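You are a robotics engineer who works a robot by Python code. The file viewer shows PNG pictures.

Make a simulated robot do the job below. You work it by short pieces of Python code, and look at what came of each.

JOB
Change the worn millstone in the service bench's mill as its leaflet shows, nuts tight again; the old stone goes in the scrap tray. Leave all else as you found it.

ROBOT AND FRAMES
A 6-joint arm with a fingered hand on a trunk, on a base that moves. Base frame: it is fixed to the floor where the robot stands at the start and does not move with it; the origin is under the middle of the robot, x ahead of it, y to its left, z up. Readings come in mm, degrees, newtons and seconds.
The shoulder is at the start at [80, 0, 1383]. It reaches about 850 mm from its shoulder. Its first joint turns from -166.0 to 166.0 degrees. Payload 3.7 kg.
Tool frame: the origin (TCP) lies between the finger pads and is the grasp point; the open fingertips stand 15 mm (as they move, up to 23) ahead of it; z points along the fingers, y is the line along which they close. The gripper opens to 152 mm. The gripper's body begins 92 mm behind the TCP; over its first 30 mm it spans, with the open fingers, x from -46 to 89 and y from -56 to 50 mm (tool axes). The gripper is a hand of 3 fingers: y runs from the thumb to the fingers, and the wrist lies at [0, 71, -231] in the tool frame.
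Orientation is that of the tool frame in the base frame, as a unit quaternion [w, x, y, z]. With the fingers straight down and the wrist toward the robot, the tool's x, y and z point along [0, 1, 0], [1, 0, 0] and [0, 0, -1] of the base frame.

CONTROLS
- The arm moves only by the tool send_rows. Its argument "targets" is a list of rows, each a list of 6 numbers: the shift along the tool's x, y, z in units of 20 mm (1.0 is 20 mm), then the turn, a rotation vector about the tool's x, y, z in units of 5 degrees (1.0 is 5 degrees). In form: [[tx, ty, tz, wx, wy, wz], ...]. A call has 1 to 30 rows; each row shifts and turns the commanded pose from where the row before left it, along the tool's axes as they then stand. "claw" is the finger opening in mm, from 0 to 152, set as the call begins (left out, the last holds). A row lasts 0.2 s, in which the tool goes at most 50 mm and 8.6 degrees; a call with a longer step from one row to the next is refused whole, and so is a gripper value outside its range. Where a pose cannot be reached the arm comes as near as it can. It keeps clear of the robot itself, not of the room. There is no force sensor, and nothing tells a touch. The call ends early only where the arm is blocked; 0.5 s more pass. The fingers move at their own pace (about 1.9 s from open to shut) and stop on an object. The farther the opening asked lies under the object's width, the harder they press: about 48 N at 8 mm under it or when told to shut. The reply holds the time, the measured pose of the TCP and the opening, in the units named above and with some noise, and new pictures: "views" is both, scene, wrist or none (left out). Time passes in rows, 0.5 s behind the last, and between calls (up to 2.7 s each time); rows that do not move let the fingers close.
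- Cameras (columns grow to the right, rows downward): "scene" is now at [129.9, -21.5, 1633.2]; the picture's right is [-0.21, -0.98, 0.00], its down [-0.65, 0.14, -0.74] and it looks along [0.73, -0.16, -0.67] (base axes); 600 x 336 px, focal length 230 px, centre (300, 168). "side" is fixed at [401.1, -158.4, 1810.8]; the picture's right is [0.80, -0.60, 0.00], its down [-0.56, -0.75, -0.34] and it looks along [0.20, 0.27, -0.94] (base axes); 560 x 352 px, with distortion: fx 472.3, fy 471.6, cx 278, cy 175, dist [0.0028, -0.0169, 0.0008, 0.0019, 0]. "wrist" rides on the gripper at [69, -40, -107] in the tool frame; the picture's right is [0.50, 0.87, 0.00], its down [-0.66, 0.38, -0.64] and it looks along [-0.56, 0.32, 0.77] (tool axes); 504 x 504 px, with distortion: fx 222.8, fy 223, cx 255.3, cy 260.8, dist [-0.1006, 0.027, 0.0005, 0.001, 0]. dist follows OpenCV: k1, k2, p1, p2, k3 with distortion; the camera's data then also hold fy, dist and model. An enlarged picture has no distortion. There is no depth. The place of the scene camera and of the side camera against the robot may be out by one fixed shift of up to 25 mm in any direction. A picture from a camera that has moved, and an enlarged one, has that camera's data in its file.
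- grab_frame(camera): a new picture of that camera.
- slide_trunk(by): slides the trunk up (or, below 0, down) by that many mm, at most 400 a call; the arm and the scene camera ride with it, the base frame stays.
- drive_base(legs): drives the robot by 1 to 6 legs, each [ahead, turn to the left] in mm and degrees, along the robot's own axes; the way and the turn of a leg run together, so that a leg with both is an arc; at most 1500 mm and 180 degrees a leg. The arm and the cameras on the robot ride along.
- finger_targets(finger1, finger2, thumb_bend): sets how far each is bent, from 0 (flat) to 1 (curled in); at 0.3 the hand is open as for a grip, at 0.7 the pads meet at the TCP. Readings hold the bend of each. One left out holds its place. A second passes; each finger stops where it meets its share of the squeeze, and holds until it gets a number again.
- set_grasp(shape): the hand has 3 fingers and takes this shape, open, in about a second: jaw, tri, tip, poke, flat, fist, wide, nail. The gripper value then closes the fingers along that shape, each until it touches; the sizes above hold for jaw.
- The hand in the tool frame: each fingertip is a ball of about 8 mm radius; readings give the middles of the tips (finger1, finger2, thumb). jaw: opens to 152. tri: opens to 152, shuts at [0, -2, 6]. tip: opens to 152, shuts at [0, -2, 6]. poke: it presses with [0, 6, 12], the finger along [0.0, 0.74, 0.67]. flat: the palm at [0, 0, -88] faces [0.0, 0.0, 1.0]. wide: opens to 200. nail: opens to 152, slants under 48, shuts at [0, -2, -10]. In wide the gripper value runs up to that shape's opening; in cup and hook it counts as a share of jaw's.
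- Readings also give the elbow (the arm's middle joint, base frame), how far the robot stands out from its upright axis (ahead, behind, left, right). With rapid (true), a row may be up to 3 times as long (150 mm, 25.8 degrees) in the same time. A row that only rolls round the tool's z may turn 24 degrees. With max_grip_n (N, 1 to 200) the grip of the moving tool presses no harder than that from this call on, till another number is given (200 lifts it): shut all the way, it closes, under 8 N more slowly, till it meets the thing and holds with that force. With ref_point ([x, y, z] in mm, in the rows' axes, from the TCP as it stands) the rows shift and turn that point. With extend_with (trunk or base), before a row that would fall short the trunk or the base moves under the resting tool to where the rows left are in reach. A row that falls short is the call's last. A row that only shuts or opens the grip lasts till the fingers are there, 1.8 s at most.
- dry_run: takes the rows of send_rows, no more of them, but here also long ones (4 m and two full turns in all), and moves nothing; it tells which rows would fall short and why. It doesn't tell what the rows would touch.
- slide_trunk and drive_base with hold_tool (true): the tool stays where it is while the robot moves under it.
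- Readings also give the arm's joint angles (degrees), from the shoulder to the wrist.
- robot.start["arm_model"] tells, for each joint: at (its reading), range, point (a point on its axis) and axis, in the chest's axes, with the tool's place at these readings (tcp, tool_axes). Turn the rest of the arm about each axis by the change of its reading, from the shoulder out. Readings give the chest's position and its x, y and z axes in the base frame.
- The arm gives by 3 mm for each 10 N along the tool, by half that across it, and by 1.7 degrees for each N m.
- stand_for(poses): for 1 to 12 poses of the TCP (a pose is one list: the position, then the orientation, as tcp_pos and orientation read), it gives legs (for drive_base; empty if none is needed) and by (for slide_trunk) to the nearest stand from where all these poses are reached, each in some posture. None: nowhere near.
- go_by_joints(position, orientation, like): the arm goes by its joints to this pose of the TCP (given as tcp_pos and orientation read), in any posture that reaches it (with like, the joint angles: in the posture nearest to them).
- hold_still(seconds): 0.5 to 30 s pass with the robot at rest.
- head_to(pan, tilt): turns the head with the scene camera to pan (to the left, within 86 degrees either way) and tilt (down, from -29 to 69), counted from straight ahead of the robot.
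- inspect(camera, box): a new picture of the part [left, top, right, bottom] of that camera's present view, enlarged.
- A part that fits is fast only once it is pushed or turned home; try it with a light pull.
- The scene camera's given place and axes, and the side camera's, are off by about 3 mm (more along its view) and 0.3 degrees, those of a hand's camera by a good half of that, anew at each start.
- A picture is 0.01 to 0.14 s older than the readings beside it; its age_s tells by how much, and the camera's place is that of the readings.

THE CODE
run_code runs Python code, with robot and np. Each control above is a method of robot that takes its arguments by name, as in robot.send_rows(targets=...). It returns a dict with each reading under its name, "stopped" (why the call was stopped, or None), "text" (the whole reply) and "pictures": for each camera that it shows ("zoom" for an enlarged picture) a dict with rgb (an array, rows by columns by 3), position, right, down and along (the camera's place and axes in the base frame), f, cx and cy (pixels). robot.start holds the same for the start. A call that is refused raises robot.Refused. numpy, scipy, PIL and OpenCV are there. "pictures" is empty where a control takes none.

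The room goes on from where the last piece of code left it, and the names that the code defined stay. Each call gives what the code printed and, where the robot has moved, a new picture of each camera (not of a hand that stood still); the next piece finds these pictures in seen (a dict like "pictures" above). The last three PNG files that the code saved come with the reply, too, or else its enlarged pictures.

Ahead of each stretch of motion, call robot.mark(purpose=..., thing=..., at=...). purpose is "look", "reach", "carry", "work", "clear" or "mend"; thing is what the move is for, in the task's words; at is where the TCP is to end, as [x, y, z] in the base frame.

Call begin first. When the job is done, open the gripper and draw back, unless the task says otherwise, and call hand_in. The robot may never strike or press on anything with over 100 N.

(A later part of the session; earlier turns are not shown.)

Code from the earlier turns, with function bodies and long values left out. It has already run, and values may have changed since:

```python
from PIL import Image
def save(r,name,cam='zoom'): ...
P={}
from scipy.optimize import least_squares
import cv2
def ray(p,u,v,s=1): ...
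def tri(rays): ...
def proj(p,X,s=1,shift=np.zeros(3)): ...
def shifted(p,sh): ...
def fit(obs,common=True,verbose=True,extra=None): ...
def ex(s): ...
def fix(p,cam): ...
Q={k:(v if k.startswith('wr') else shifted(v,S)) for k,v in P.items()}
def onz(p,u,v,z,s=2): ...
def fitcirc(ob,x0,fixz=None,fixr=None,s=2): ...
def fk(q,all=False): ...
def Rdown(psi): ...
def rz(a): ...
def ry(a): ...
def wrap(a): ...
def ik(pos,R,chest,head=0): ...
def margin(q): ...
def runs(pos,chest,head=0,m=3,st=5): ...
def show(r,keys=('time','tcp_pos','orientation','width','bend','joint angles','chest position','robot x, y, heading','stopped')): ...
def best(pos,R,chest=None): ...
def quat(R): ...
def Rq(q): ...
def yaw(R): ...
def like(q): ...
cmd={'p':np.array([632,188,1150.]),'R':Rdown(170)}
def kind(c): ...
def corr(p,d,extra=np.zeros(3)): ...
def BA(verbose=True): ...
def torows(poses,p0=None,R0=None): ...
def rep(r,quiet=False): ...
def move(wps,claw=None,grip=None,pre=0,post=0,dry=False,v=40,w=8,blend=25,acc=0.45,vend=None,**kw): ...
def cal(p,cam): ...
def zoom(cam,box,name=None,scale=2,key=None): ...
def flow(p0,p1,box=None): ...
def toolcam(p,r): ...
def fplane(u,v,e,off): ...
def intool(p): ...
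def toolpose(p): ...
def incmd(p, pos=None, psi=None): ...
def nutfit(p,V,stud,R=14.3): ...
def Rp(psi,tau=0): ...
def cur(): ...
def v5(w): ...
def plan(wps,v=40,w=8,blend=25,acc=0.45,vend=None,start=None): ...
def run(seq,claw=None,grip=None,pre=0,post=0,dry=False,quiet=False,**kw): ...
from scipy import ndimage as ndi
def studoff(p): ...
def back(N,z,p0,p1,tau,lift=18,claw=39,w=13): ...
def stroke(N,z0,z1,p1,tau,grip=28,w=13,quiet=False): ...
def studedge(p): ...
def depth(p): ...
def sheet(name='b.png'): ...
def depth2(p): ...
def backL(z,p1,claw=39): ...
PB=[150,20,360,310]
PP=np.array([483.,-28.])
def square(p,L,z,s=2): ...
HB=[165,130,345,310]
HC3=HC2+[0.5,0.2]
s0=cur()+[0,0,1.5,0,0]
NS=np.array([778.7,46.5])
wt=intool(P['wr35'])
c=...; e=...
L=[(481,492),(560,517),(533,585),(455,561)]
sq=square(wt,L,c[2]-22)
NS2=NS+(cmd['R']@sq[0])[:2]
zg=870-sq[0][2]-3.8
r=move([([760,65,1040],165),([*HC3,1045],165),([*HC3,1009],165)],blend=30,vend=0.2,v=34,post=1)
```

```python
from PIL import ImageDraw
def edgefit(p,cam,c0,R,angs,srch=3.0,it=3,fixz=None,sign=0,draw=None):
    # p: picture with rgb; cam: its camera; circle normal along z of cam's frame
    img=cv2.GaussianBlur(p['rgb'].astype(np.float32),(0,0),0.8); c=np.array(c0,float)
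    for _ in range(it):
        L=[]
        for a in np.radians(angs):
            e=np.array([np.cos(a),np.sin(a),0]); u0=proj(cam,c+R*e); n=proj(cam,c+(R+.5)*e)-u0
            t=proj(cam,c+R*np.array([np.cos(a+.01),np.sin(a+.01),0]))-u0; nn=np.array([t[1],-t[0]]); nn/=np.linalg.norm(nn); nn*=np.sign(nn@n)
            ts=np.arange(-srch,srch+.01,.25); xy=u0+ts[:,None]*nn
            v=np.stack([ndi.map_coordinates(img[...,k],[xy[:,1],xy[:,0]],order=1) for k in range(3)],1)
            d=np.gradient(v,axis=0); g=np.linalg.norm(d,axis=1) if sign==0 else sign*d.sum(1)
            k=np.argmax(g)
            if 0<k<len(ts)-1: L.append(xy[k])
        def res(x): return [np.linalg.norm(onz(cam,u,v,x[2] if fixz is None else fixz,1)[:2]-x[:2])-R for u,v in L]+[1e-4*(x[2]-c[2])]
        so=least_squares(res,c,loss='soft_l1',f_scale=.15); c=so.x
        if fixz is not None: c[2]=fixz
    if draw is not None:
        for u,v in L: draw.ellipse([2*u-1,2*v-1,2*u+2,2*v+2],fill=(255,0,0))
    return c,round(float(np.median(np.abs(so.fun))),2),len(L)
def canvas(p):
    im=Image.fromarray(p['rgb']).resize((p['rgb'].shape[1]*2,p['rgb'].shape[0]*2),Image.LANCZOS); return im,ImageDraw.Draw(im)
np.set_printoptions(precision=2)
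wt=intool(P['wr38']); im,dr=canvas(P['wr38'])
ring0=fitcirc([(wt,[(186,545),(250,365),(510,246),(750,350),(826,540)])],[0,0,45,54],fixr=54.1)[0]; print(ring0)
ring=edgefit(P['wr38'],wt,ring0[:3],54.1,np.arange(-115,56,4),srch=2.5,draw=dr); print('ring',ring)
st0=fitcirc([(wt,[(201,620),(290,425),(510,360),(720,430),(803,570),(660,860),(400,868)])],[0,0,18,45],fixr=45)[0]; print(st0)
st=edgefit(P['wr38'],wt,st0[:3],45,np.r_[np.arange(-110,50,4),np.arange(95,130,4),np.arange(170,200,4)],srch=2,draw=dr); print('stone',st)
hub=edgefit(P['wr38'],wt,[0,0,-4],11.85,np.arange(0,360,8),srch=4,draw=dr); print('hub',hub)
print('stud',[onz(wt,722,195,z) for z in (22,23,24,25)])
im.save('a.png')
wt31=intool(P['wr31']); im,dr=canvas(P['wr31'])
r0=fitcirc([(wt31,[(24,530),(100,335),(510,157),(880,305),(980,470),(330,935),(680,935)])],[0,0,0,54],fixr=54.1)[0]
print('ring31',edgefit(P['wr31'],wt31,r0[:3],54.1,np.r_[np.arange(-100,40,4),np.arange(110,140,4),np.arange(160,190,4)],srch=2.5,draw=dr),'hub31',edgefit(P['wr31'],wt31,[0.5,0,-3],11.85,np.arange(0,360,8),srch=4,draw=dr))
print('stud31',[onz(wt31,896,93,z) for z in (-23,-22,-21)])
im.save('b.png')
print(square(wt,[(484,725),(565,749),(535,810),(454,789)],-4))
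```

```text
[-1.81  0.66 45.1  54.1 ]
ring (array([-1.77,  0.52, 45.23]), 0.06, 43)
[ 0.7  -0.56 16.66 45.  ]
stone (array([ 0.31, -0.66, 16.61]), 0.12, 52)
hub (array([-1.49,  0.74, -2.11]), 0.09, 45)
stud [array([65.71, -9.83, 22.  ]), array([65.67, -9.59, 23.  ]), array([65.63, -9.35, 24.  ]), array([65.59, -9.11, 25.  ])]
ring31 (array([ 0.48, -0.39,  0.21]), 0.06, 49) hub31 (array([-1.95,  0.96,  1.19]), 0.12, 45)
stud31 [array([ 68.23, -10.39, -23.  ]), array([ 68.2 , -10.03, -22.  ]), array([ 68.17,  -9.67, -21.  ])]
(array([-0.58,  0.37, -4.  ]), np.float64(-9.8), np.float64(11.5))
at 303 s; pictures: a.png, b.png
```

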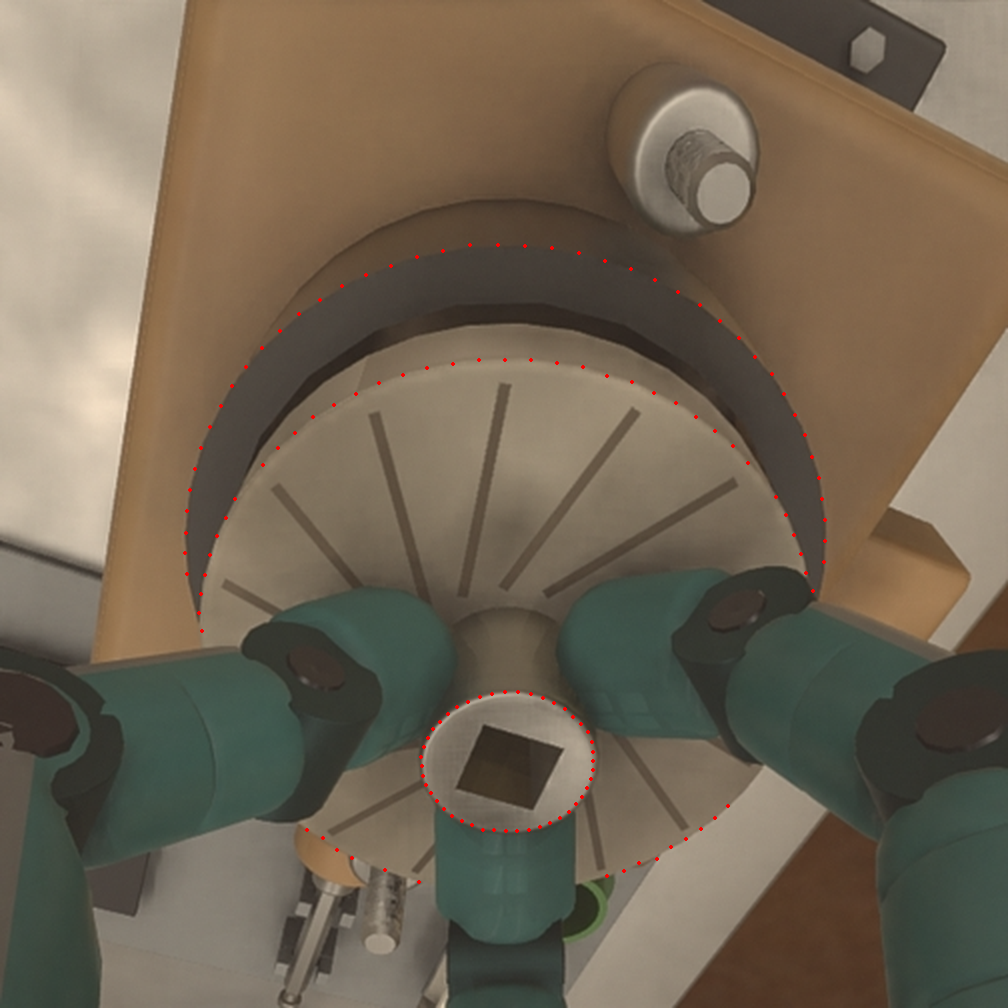

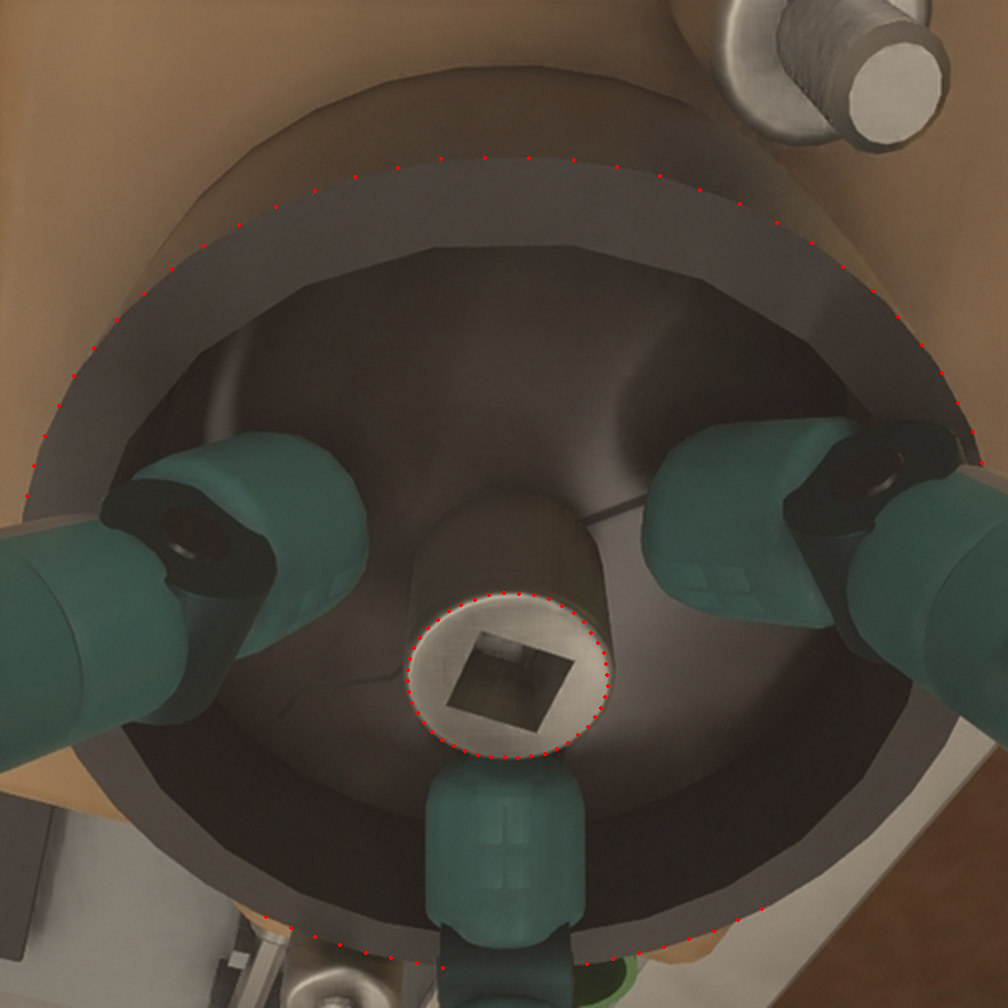

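```python
HC4=HC3+[-0.45,2.2]
r=move([([*HC4,1004],166),([*HC4,999],166)],v=5,blend=2,post=1)
SB=[150,95,360,305]
Q['w']=zoom('wrist',SB,key='wr39'); Q['s']=zoom('side',[215,80,305,165],'b.png',key='sd39')
def ringstone(key,z0):
    wt=intool(P[key]); im,dr=canvas(P[key])
    ring=edgefit(P[key],wt,[0,-0.3,z0],54.1,np.arange(-105,46,4),srch=3,draw=dr,it=4)
    st=edgefit(P[key],wt,[0.3,-0.66,16.6],45,np.r_[np.arange(-110,50,4),np.arange(95,130,4),np.arange(170,200,4)],srch=2,draw=dr)
    im.save('a.png'); print('ring',ring,'stone',st); return ring[0],st[0]
ring,st=ringstone('wr39',35.2)
```

```text
t 305.7 cmd [630.29 193.37 999.  ] 166.0 dp [ 0.31 -0.57  1.4 ] drot [0.18, 0.14, -0.06] w 25.2 q [-29.7, 22.4, 0.0, 87.5, -26.7, -80.1, -138.6] cz 1477.6 stop None
ring (array([ 1.28, -1.24, 34.39]), 0.05, 38) stone (array([ 0.33, -0.67, 16.56]), 0.11, 54)
at 306 s; pictures: scene, wrist, side, b.png, a.png
```

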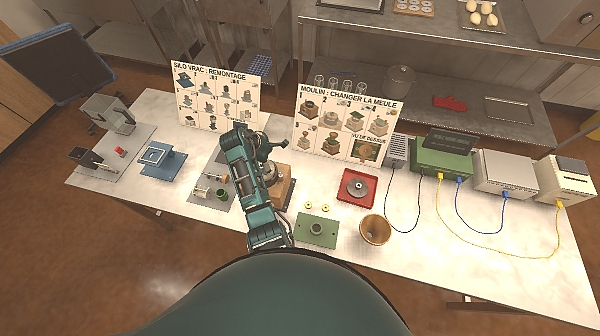

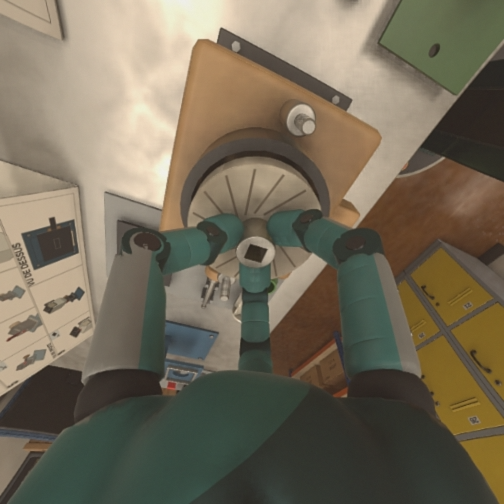

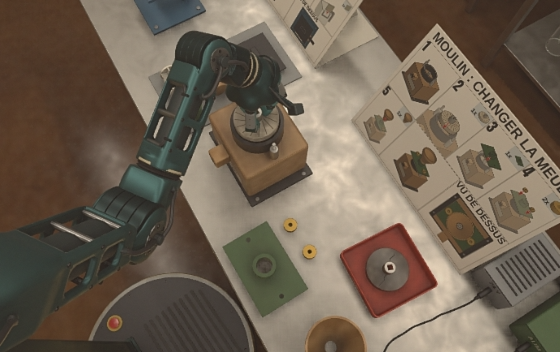

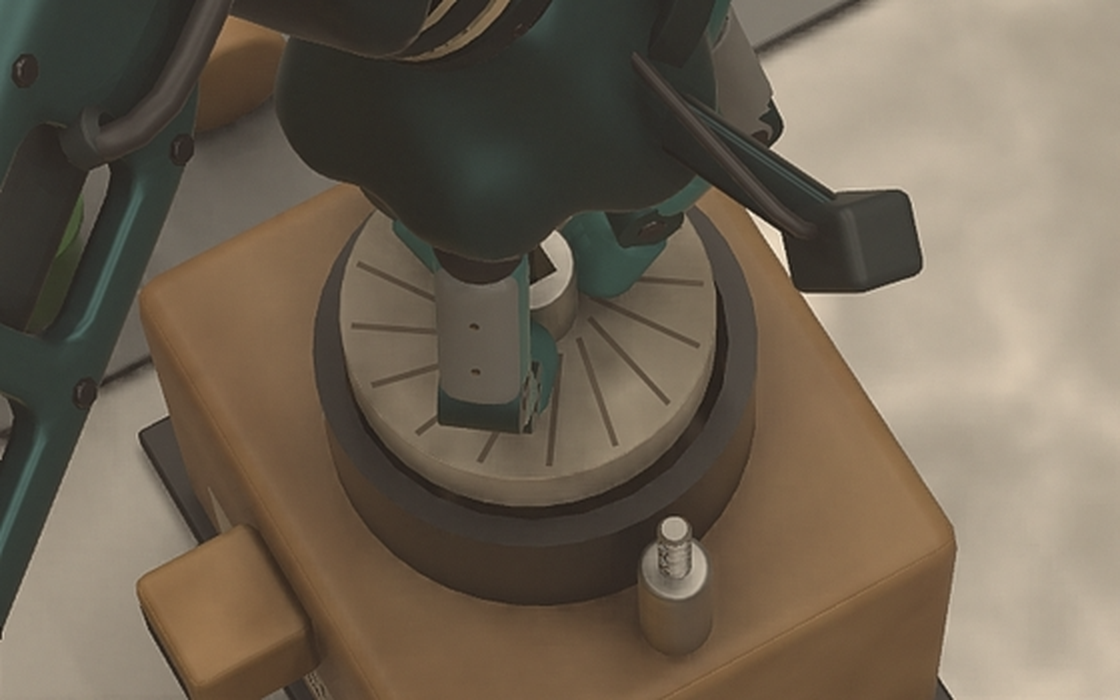

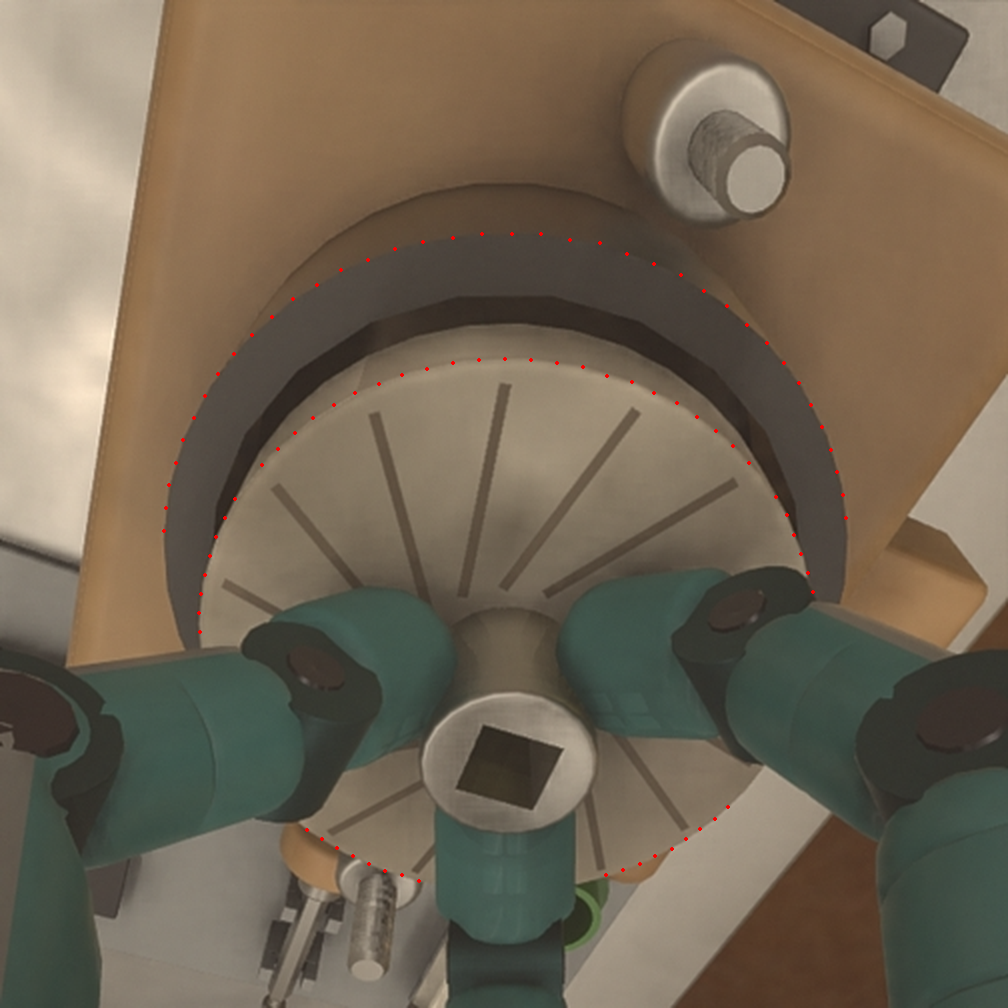

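```python
cs=cal(P['sd39'],'side'); im,dr=canvas(P['sd39'])
rg=edgefit(P['sd39'],cs,[630.8,191.1,965.6],54.1,np.arange(140,345,5),srch=2,fixz=965.6,draw=dr)
s2=edgefit(P['sd39'],cs,[630.5,192.2,983.4],45,np.r_[np.arange(140,205,4),np.arange(235,345,4)],srch=2,fixz=965.6+ring[2]-st[2],draw=dr)
print(rg,s2,'side corr',(rg[0]-s2[0])[:2],'wrist corr',(cmd['R']@(ring-st))[:2]); im.save('a.png')
```

```text
(array([630.86, 191.43, 965.6 ]), 0.09, 40) (array([630.17, 192.27, 983.43]), 0.09, 42) side corr [ 0.69 -0.85] wrist corr [ 0.32 -1.06]
at 306 s; pictures: a.png
```

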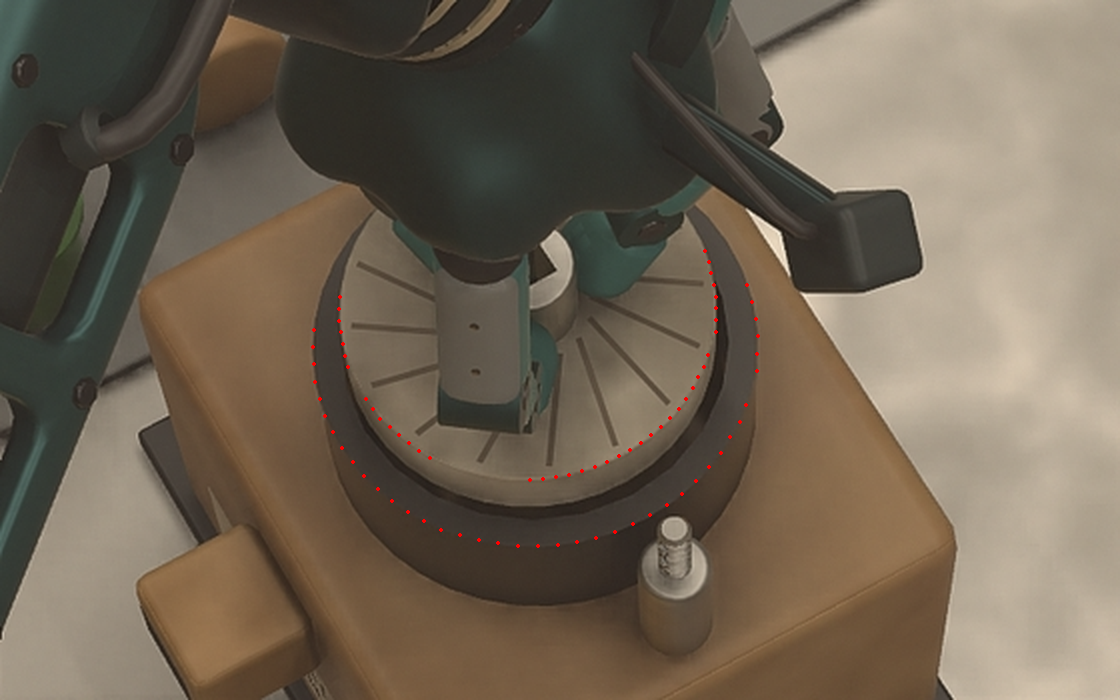

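```python
HC5=HC4+[0.5,-0.95]
robot.mark(purpose='work',thing='new millstone onto the spindle',at=[631,192,962])
r=move([([*HC5,997],166),([*HC5,985],166)],v=3.5,blend=1)
Q['w']=zoom('wrist',SB,key='wr40'); ring,st=ringstone('wr40',20.4)
```

```text
t 307.4 cmd [630.79 192.42 985.  ] 166.0 dp [-0.19 -1.02 -0.1 ] drot [0.11, 0.23, -0.06] w 24.9 q [-29.4, 22.0, 0.0, 85.0, -26.8, -77.3, -137.5] cz 1477.6 stop None
ring (array([-0.35,  0.08, 19.39]), 0.05, 38) stone (array([ 0.34, -0.6 , 16.79]), 0.06, 55)
at 307 s; pictures: scene, wrist, side, a.png
```

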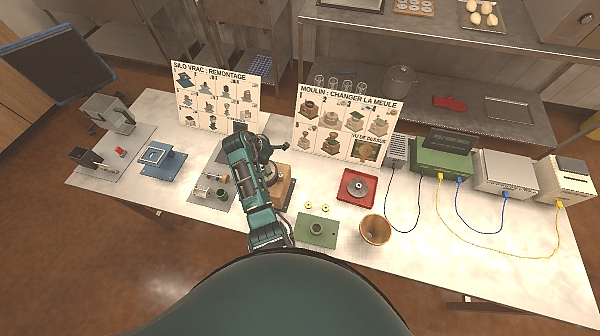

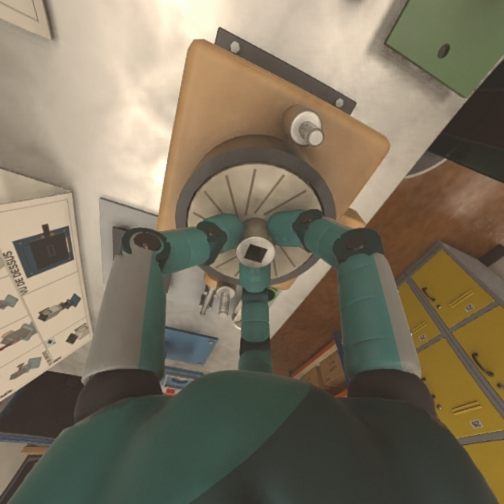

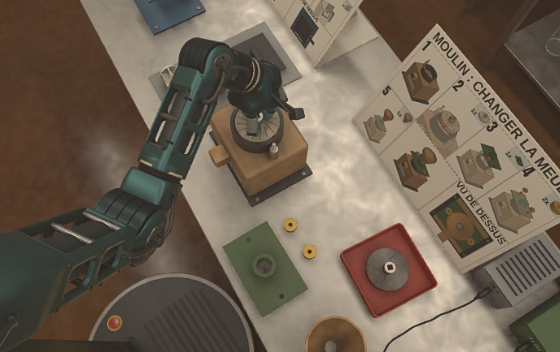

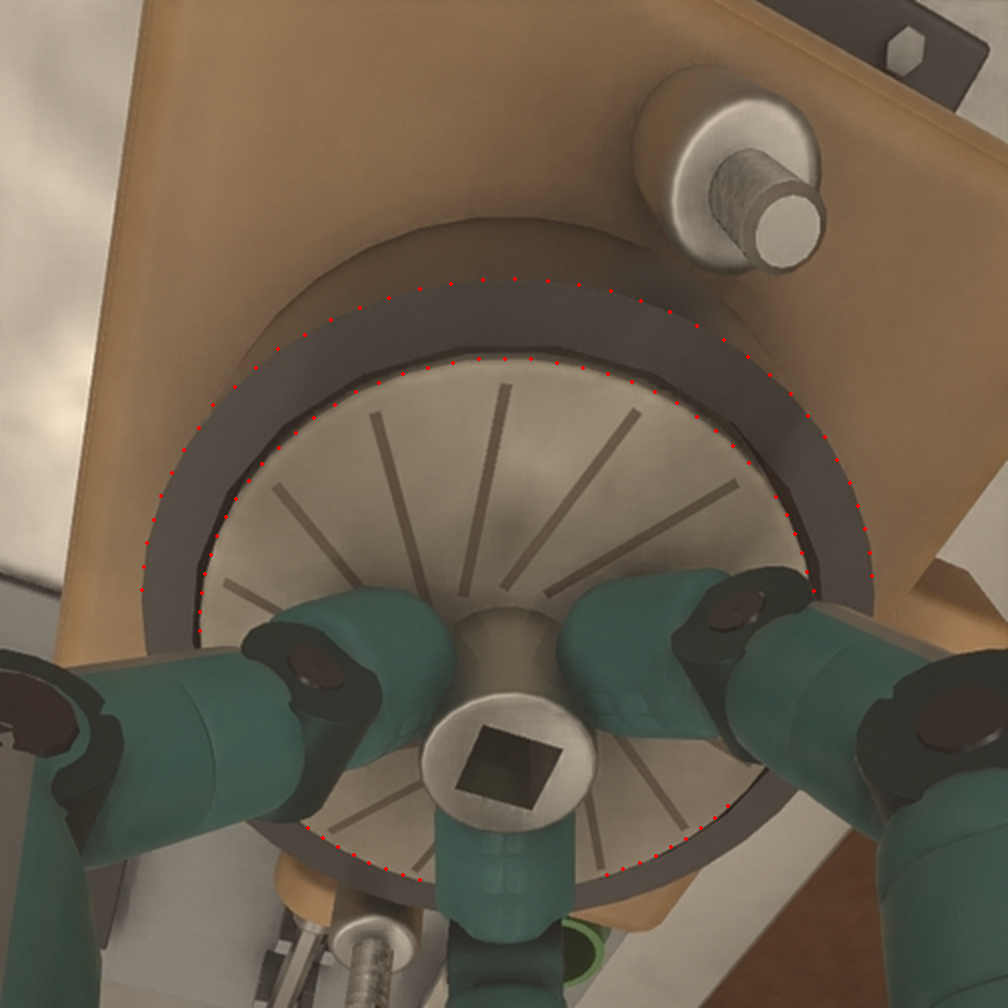

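```python
HC6=HC5+[-0.2,0.4]
r=move([([*HC6,961.5],166)],v=6,vend=0.3); print(r['fingertips'])
Q['w']=zoom('wrist',HB,'b.png',key='wr41'); wt=intool(P['wr41'])
print(edgefit(P['wr41'],wt,[0,0,-1.5],54.1,np.r_[np.arange(-100,40,4),np.arange(110,140,4),np.arange(160,190,4)],srch=4,it=4))
print(edgefit(P['wr32'],intool(P['wr32']),[0.5,0,-0.5],54.1,np.r_[np.arange(-100,40,4),np.arange(110,140,4),np.arange(160,190,4)],srch=4,it=4))
```

```text
t 309.1 cmd [630.59 192.82 961.5 ] 166.0 dp [-0.59 -1.42  1.9 ] drot [0.2, 0.3, -0.06] w 25.6 q [-29.6, 21.6, 0.0, 80.6, -27.4, -73.1, -135.1] cz 1477.4 stop None
[[14.3, 8.7, 4.7], [-13.8, 8.3, 3.8], [0.7, -16.5, 4.3]]
(array([ 0.75,  0.17, -2.46]), 0.08, 51)
(array([ 0.72, -0.07, -0.88]), 0.08, 51)
at 309 s; pictures: scene, wrist, side, b.png
```

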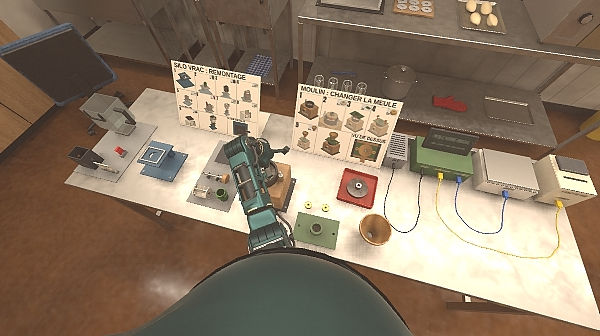

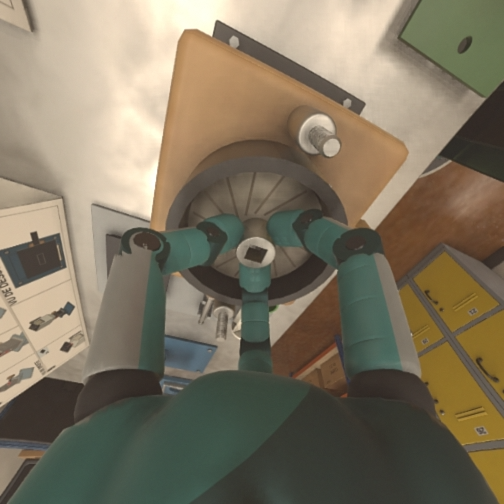

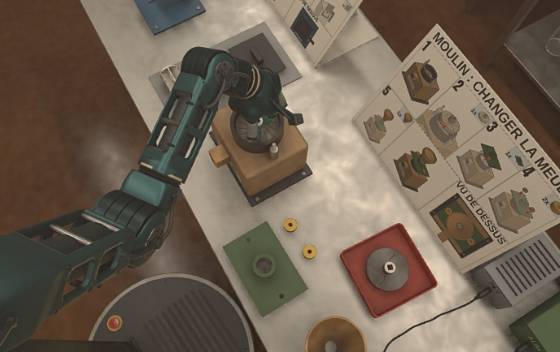

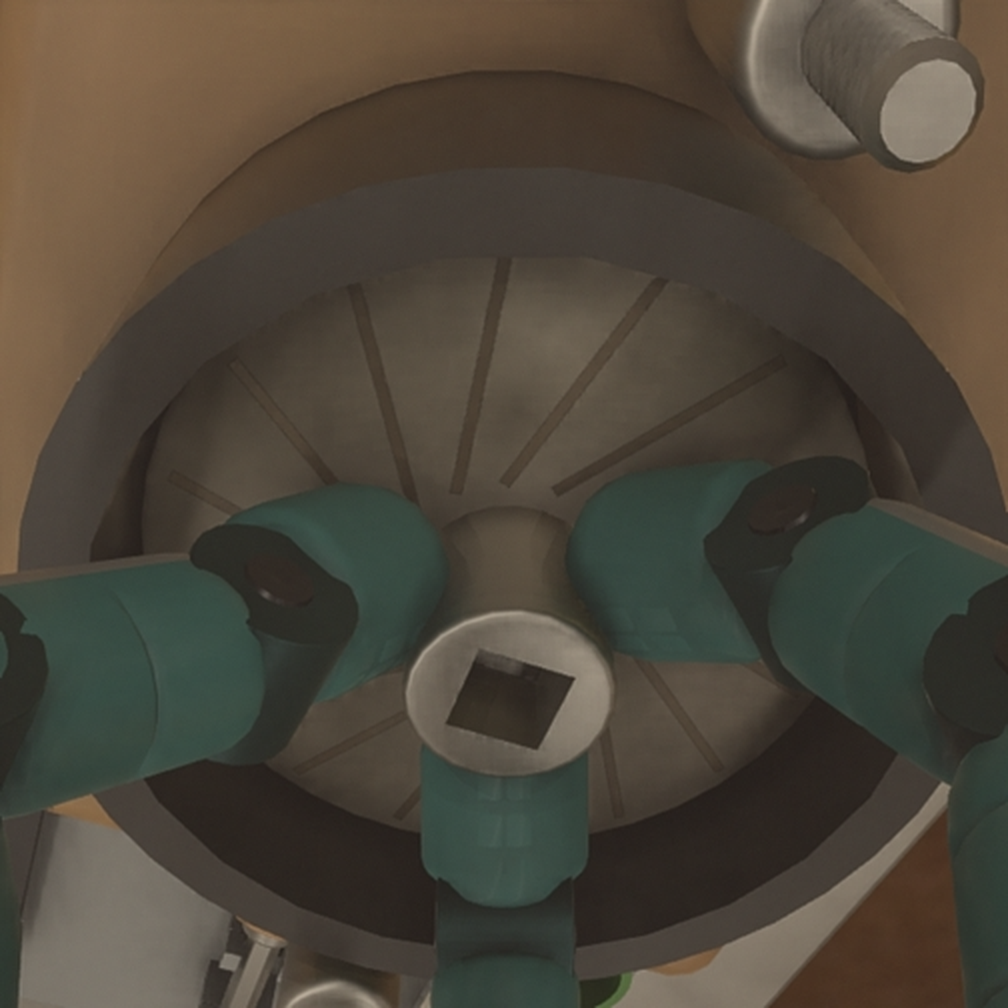

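```python
robot.mark(purpose='clear',thing='new millstone',at=[631,192,1010])
s0=cur()+[0,0,2,0,0]
r=run([s0,s0]+plan([([*s0[:2],1000],166)],v=20,start=s0,vend=1),claw=38)
Q['w']=zoom('wrist',HB,'c.png',key='wr42')
c,_=fitcirc([(intool(P['wr29']),[(409,703),(514,604),(620,700),(515,797)])],[0,0,33,24],fixr=24); print(c, Rdown(143)@c[:3])
PP2=PP+(Rdown(143)@c[:3])[:2]+[1.0,0.3]; print(PP2)
robot.mark(purpose='reach',thing='top plate of the mill',at=[483,-28,841])
r=move([([*HC6,1035],164),([560,80,1030],152),([*PP2,950],143),([*PP2,872],143)],claw=66,blend=35,vend=0.25,post=1)
Q['w']=zoom('wrist',PB,'a.png',key='wr43')
Q['sd44']=zoom('side',[215,80,305,165],'b.png',key='sd44')
```

```text
t 310.7 cmd [ 630.59  192.82 1000.  ] 166.0 dp [-0.09 -2.72  1.2 ] drot [0.18, 0.14, -0.06] w 38.3 q [-29.5, 22.4, 0.0, 87.7, -26.5, -80.1, -138.8] cz 1477.4 stop None
[ 3.   -0.02 33.65 24.  ] [ -1.79  -2.41 -33.65]
[482.21 -30.11]
t 313.7 cmd [482.21 -30.11 872.  ] 143.0 dp [-1.01 -3.39  0.7 ] drot [0.1, 0.31, 0.34] w 66.6 q [-2.0, -11.4, 0.0, 102.1, -27.3, -60.8, -134.3] cz 1477.4 stop None
at 314 s; pictures: scene, wrist, side, c.png, a.png, b.png
```

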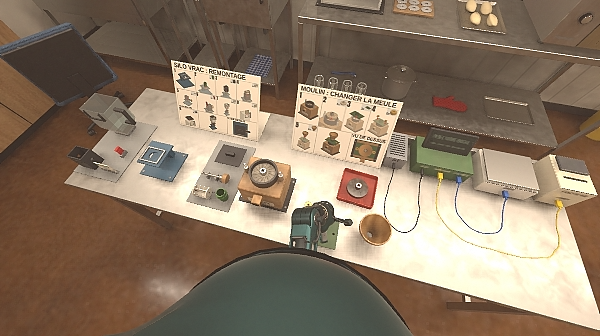

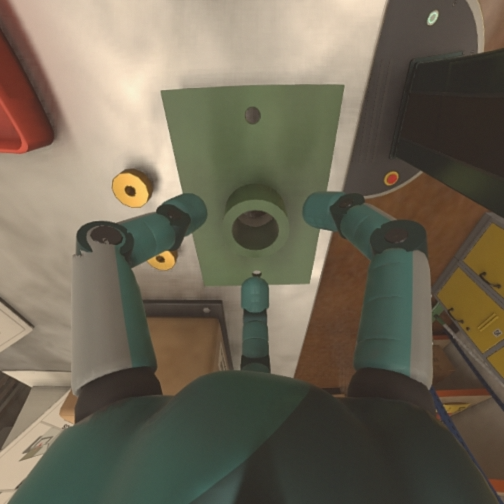

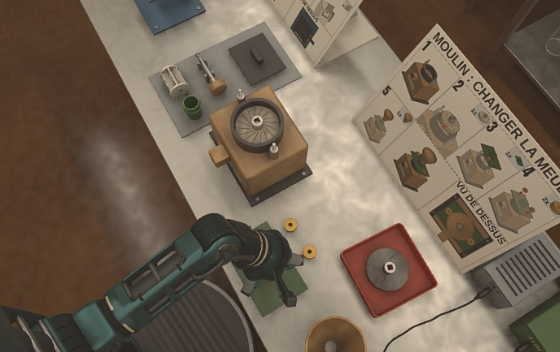

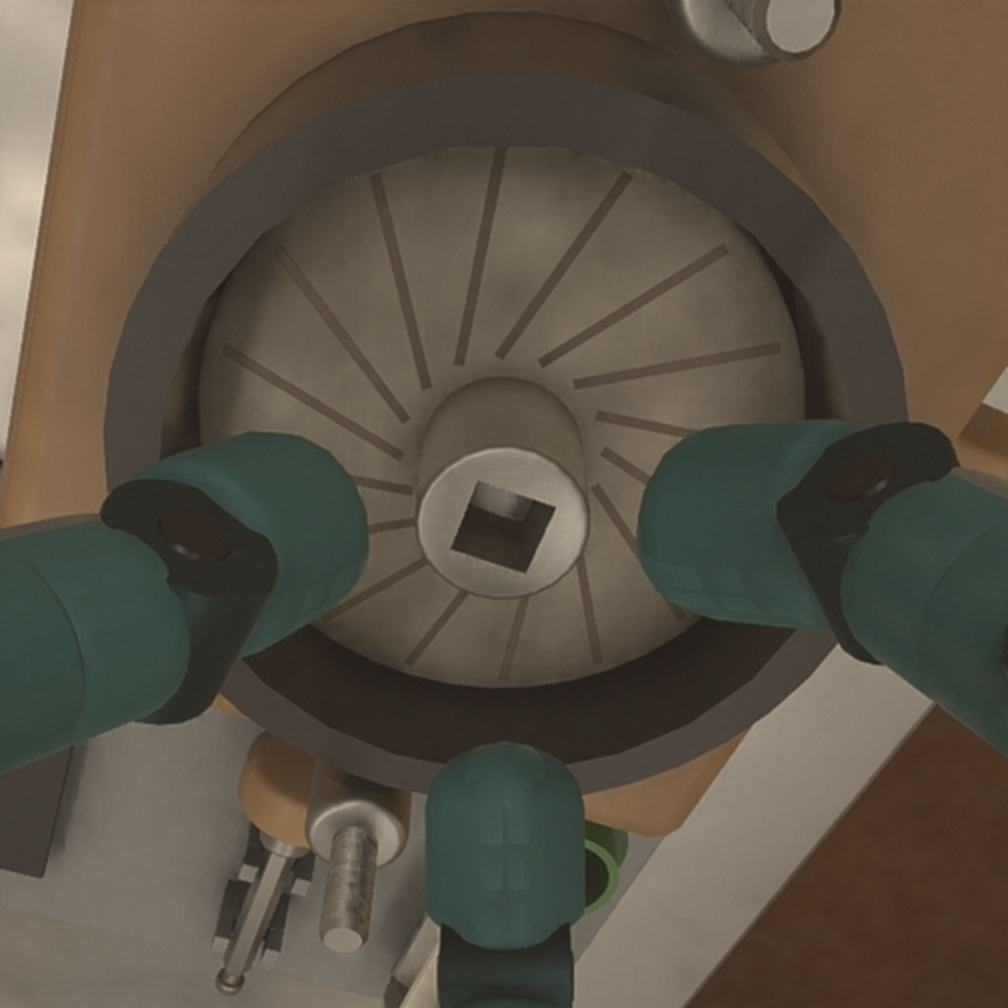

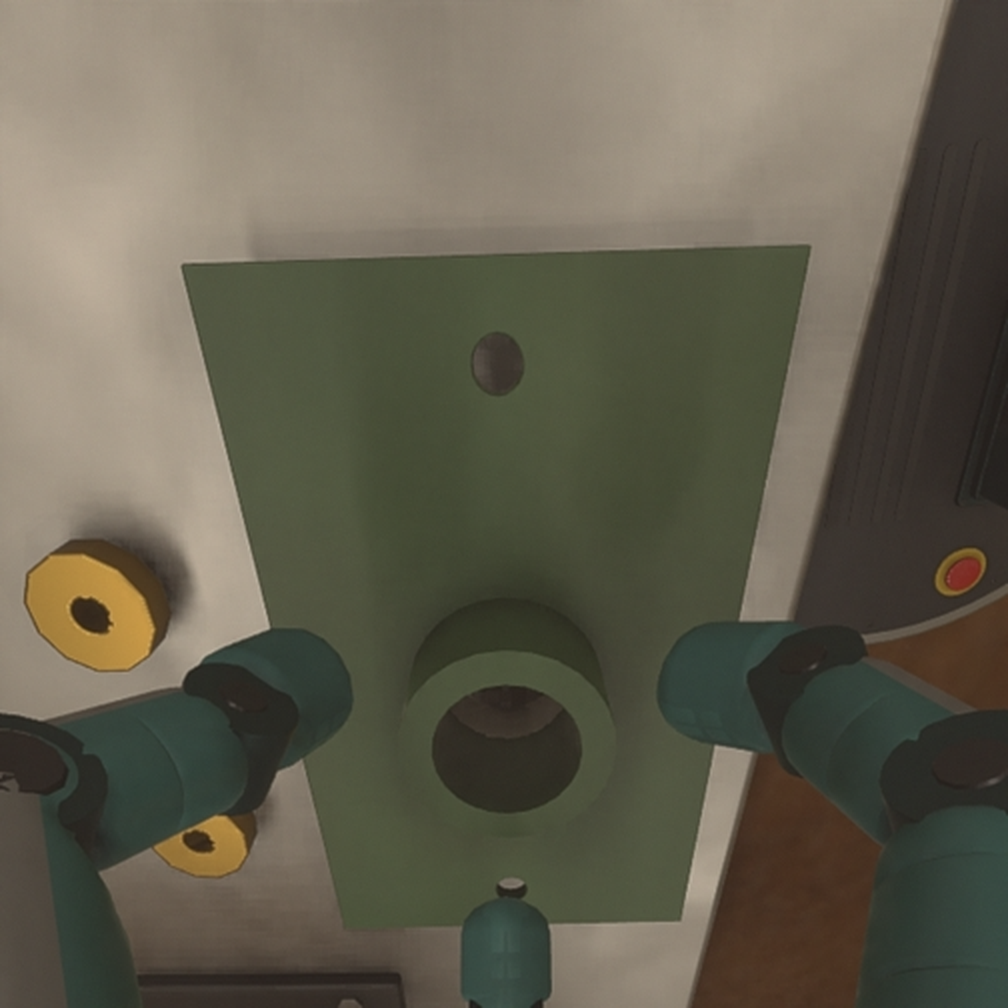

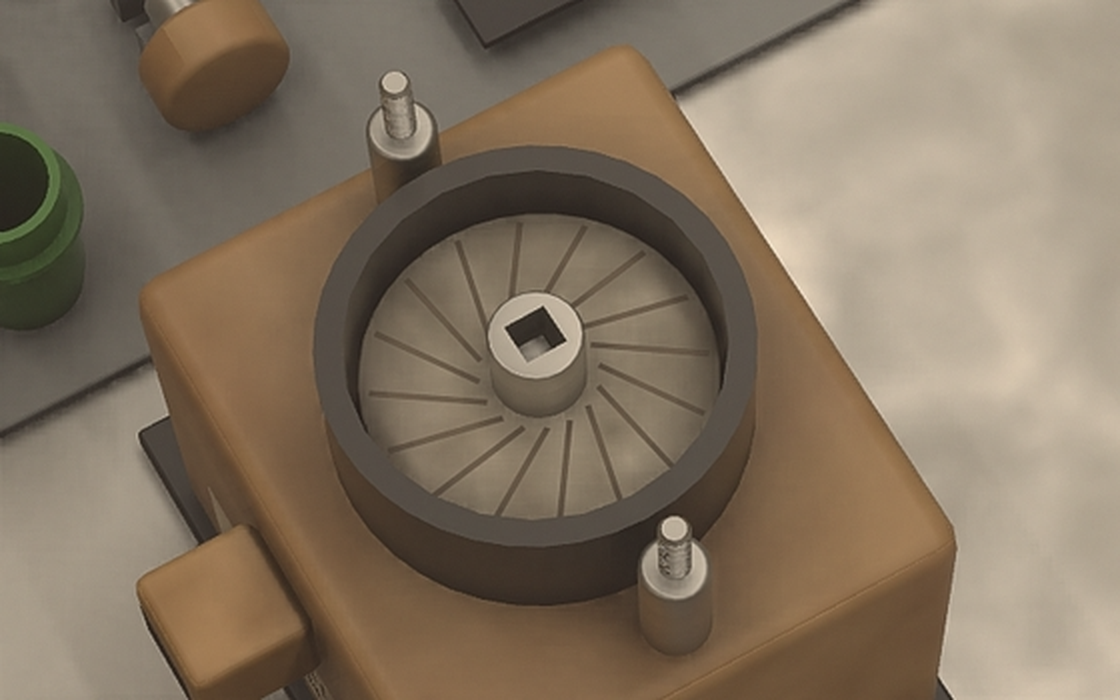

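```python
c,_=fitcirc([(intool(P['wr43']),[(399,742),(507,651),(615,740),(508,837)])],[0,0,25,24],fixr=24); print(c, cmd['R']@c[:3])
cmd['p']=cmd['p']+[-0.7,-2.8,0.7]
PP3=cmd['p'][:2]+(cmd['R']@c[:3])[:2]; print(PP3)
r=move([([*PP3,858],143),([*PP3,841],143)],v=14,blend=4)
r=run([],claw=36,grip=36,pre=1); print(r['fingertips'])
Q['w']=zoom('wrist',PB,'a.png',key='wr45')
```

```text
[-3.14  1.56 25.24 24.  ] [  0.64   3.45 -25.24]
[482.14 -29.46]
t 315.0 cmd [482.14 -29.46 841.  ] 143.0 dp [ 0.56 -0.04  0.3 ] drot [0.1, 0.31, 0.34] w 66.6 q [-3.0, -10.2, 0.0, 94.1, -29.8, -55.2, -129.4] cz 1477.4 stop None
t 316.9 cmd [482.14 -29.46 841.  ] 143.0 dp [ 1.76  0.96 -1.1 ] drot [0.21, 0.36, 0.34] w 46.2 q [-3.0, -10.1, 0.0, 93.9, -29.9, -55.3, -129.3] cz 1476.6 stop None
[[27.0, 14.7, 5.1], [-22.9, 13.2, 4.0], [-0.1, -28.5, 4.6]]
at 317 s; pictures: scene, wrist, side, a.png
```

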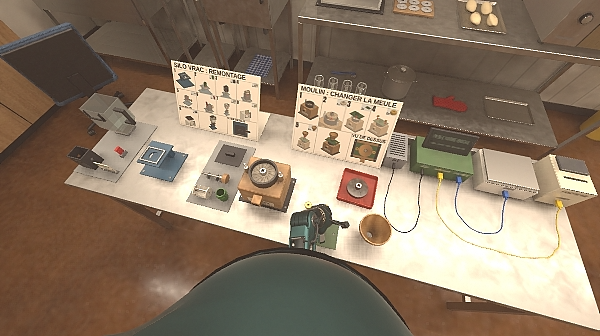

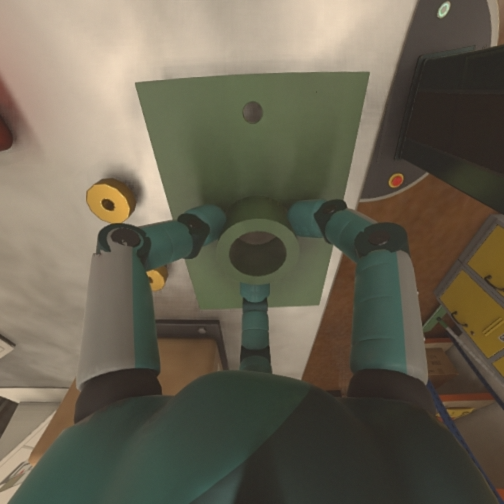

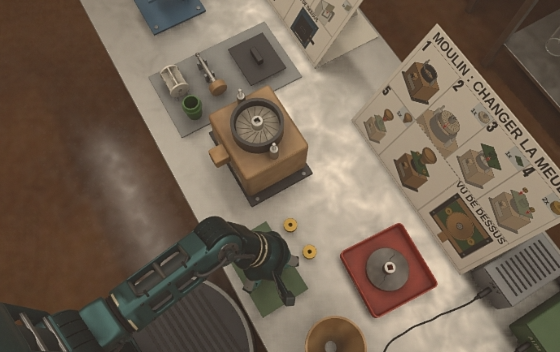

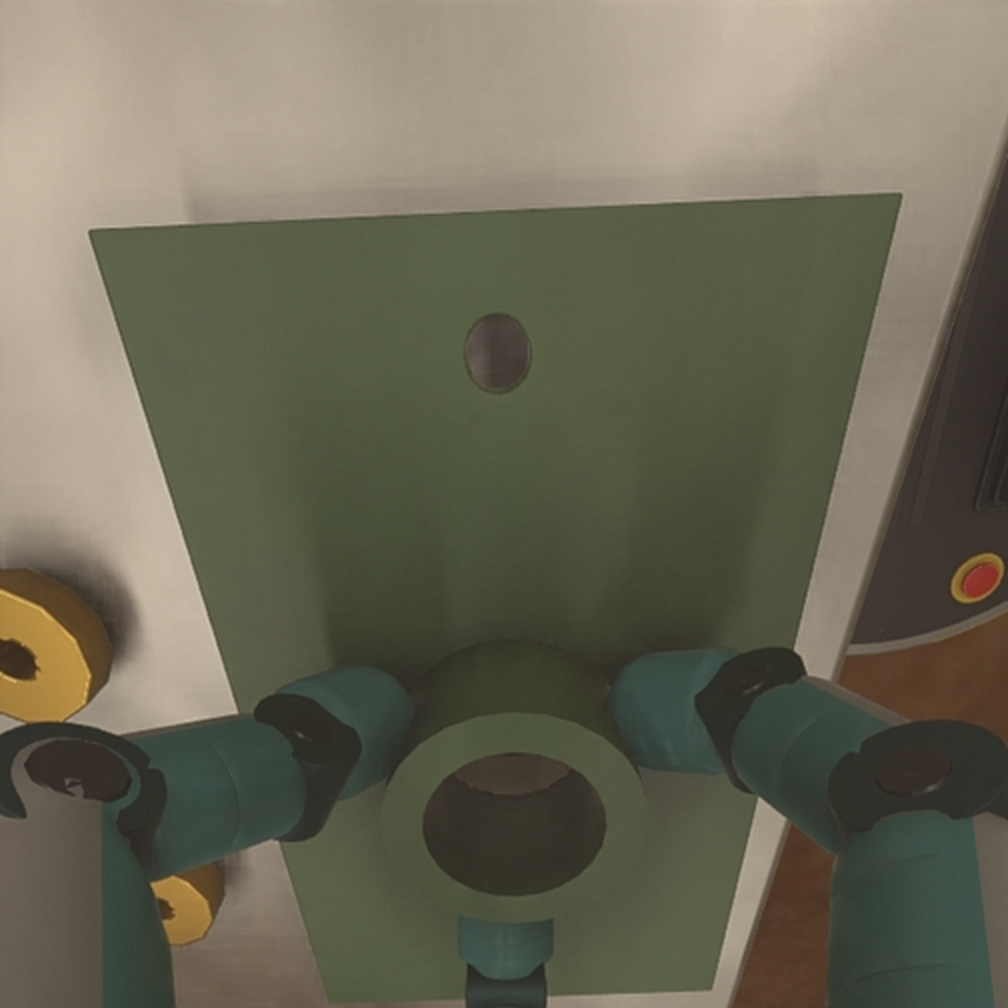

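```python
def plate_in_hand(p,cs,hole,collar):
    wt=intool(p); c,_=fitcirc([(wt,collar)],[0,0,-8,24],fixr=24); z=c[2]+28.5
    A=np.array([onz(wt,u,v,z) for u,v in cs]); e=A[1]-A[0]; H=onz(wt,*hole,z)
    print('collar',c[:3],'edge len',np.linalg.norm(e),'edge ang',np.degrees(np.arctan2(e[1],e[0])),'hole',H,'hole ang',np.degrees(np.arctan2(*(H-c[:3])[[1,0]])),np.linalg.norm((H-c[:3])[:2]))
    return c[:3],np.degrees(np.arctan2(e[1],e[0])),H
a0=plate_in_hand(P['wr22'],[(102,219),(908,200)],(504,349),[(379,815),(512,708),(645,812),(512,918)])
a1=plate_in_hand(P['wr45'],[(90,231),(902,193)],(498,353),[(382,820),(515,713),(647,817),(515,923)])
dpsi=a1[1]-a0[1]; print(dpsi)
```

```text
collar [ 2.04 -0.46 -7.69] edge len 109.76296374876556 edge ang 59.11024929857243 hole [ 60.98 -35.81  20.81] hole ang -30.9569429776665 68.73093026326679
collar [ 1.71  0.24 -8.39] edge len 110.26191270716286 edge ang 58.11861328966473 hole [ 60.16 -36.38  20.11] hole ang -32.072353162684166 68.97293634322367
-0.9916360089076974
at 317 s; pictures: none, as the robot has not moved
```

```python
robot.mark(purpose='carry',thing='top plate of the mill',at=[631,192,991])
PC3=np.array([631.3,192.6])
r=move([([*PP3,960],143),([560,70,1060],142.5),([*PC3,1060],142),([*PC3,1019],142)],blend=35,vend=0.2,v=36,post=1)
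Q['w']=zoom('wrist',PB,'a.png',key='wr46'); Q['w2']=zoom('wrist',[225,75,285,135],'b.png',key='wr47'); Q['s']=zoom('side',[205,70,315,175],'c.png',key='sd46')
```

```text
t 321.4 cmd [ 631.3  192.6 1019. ] 142.0 dp [1.8 0.5 0.7] drot [-0.05, 0.1, 0.46] w 46.2 q [-31.8, 27.7, 0.0, 82.6, -37.0, -93.3, -118.5] cz 1476.6 stop None
at 321 s; pictures: scene, wrist, side, a.png, b.png, c.png
```

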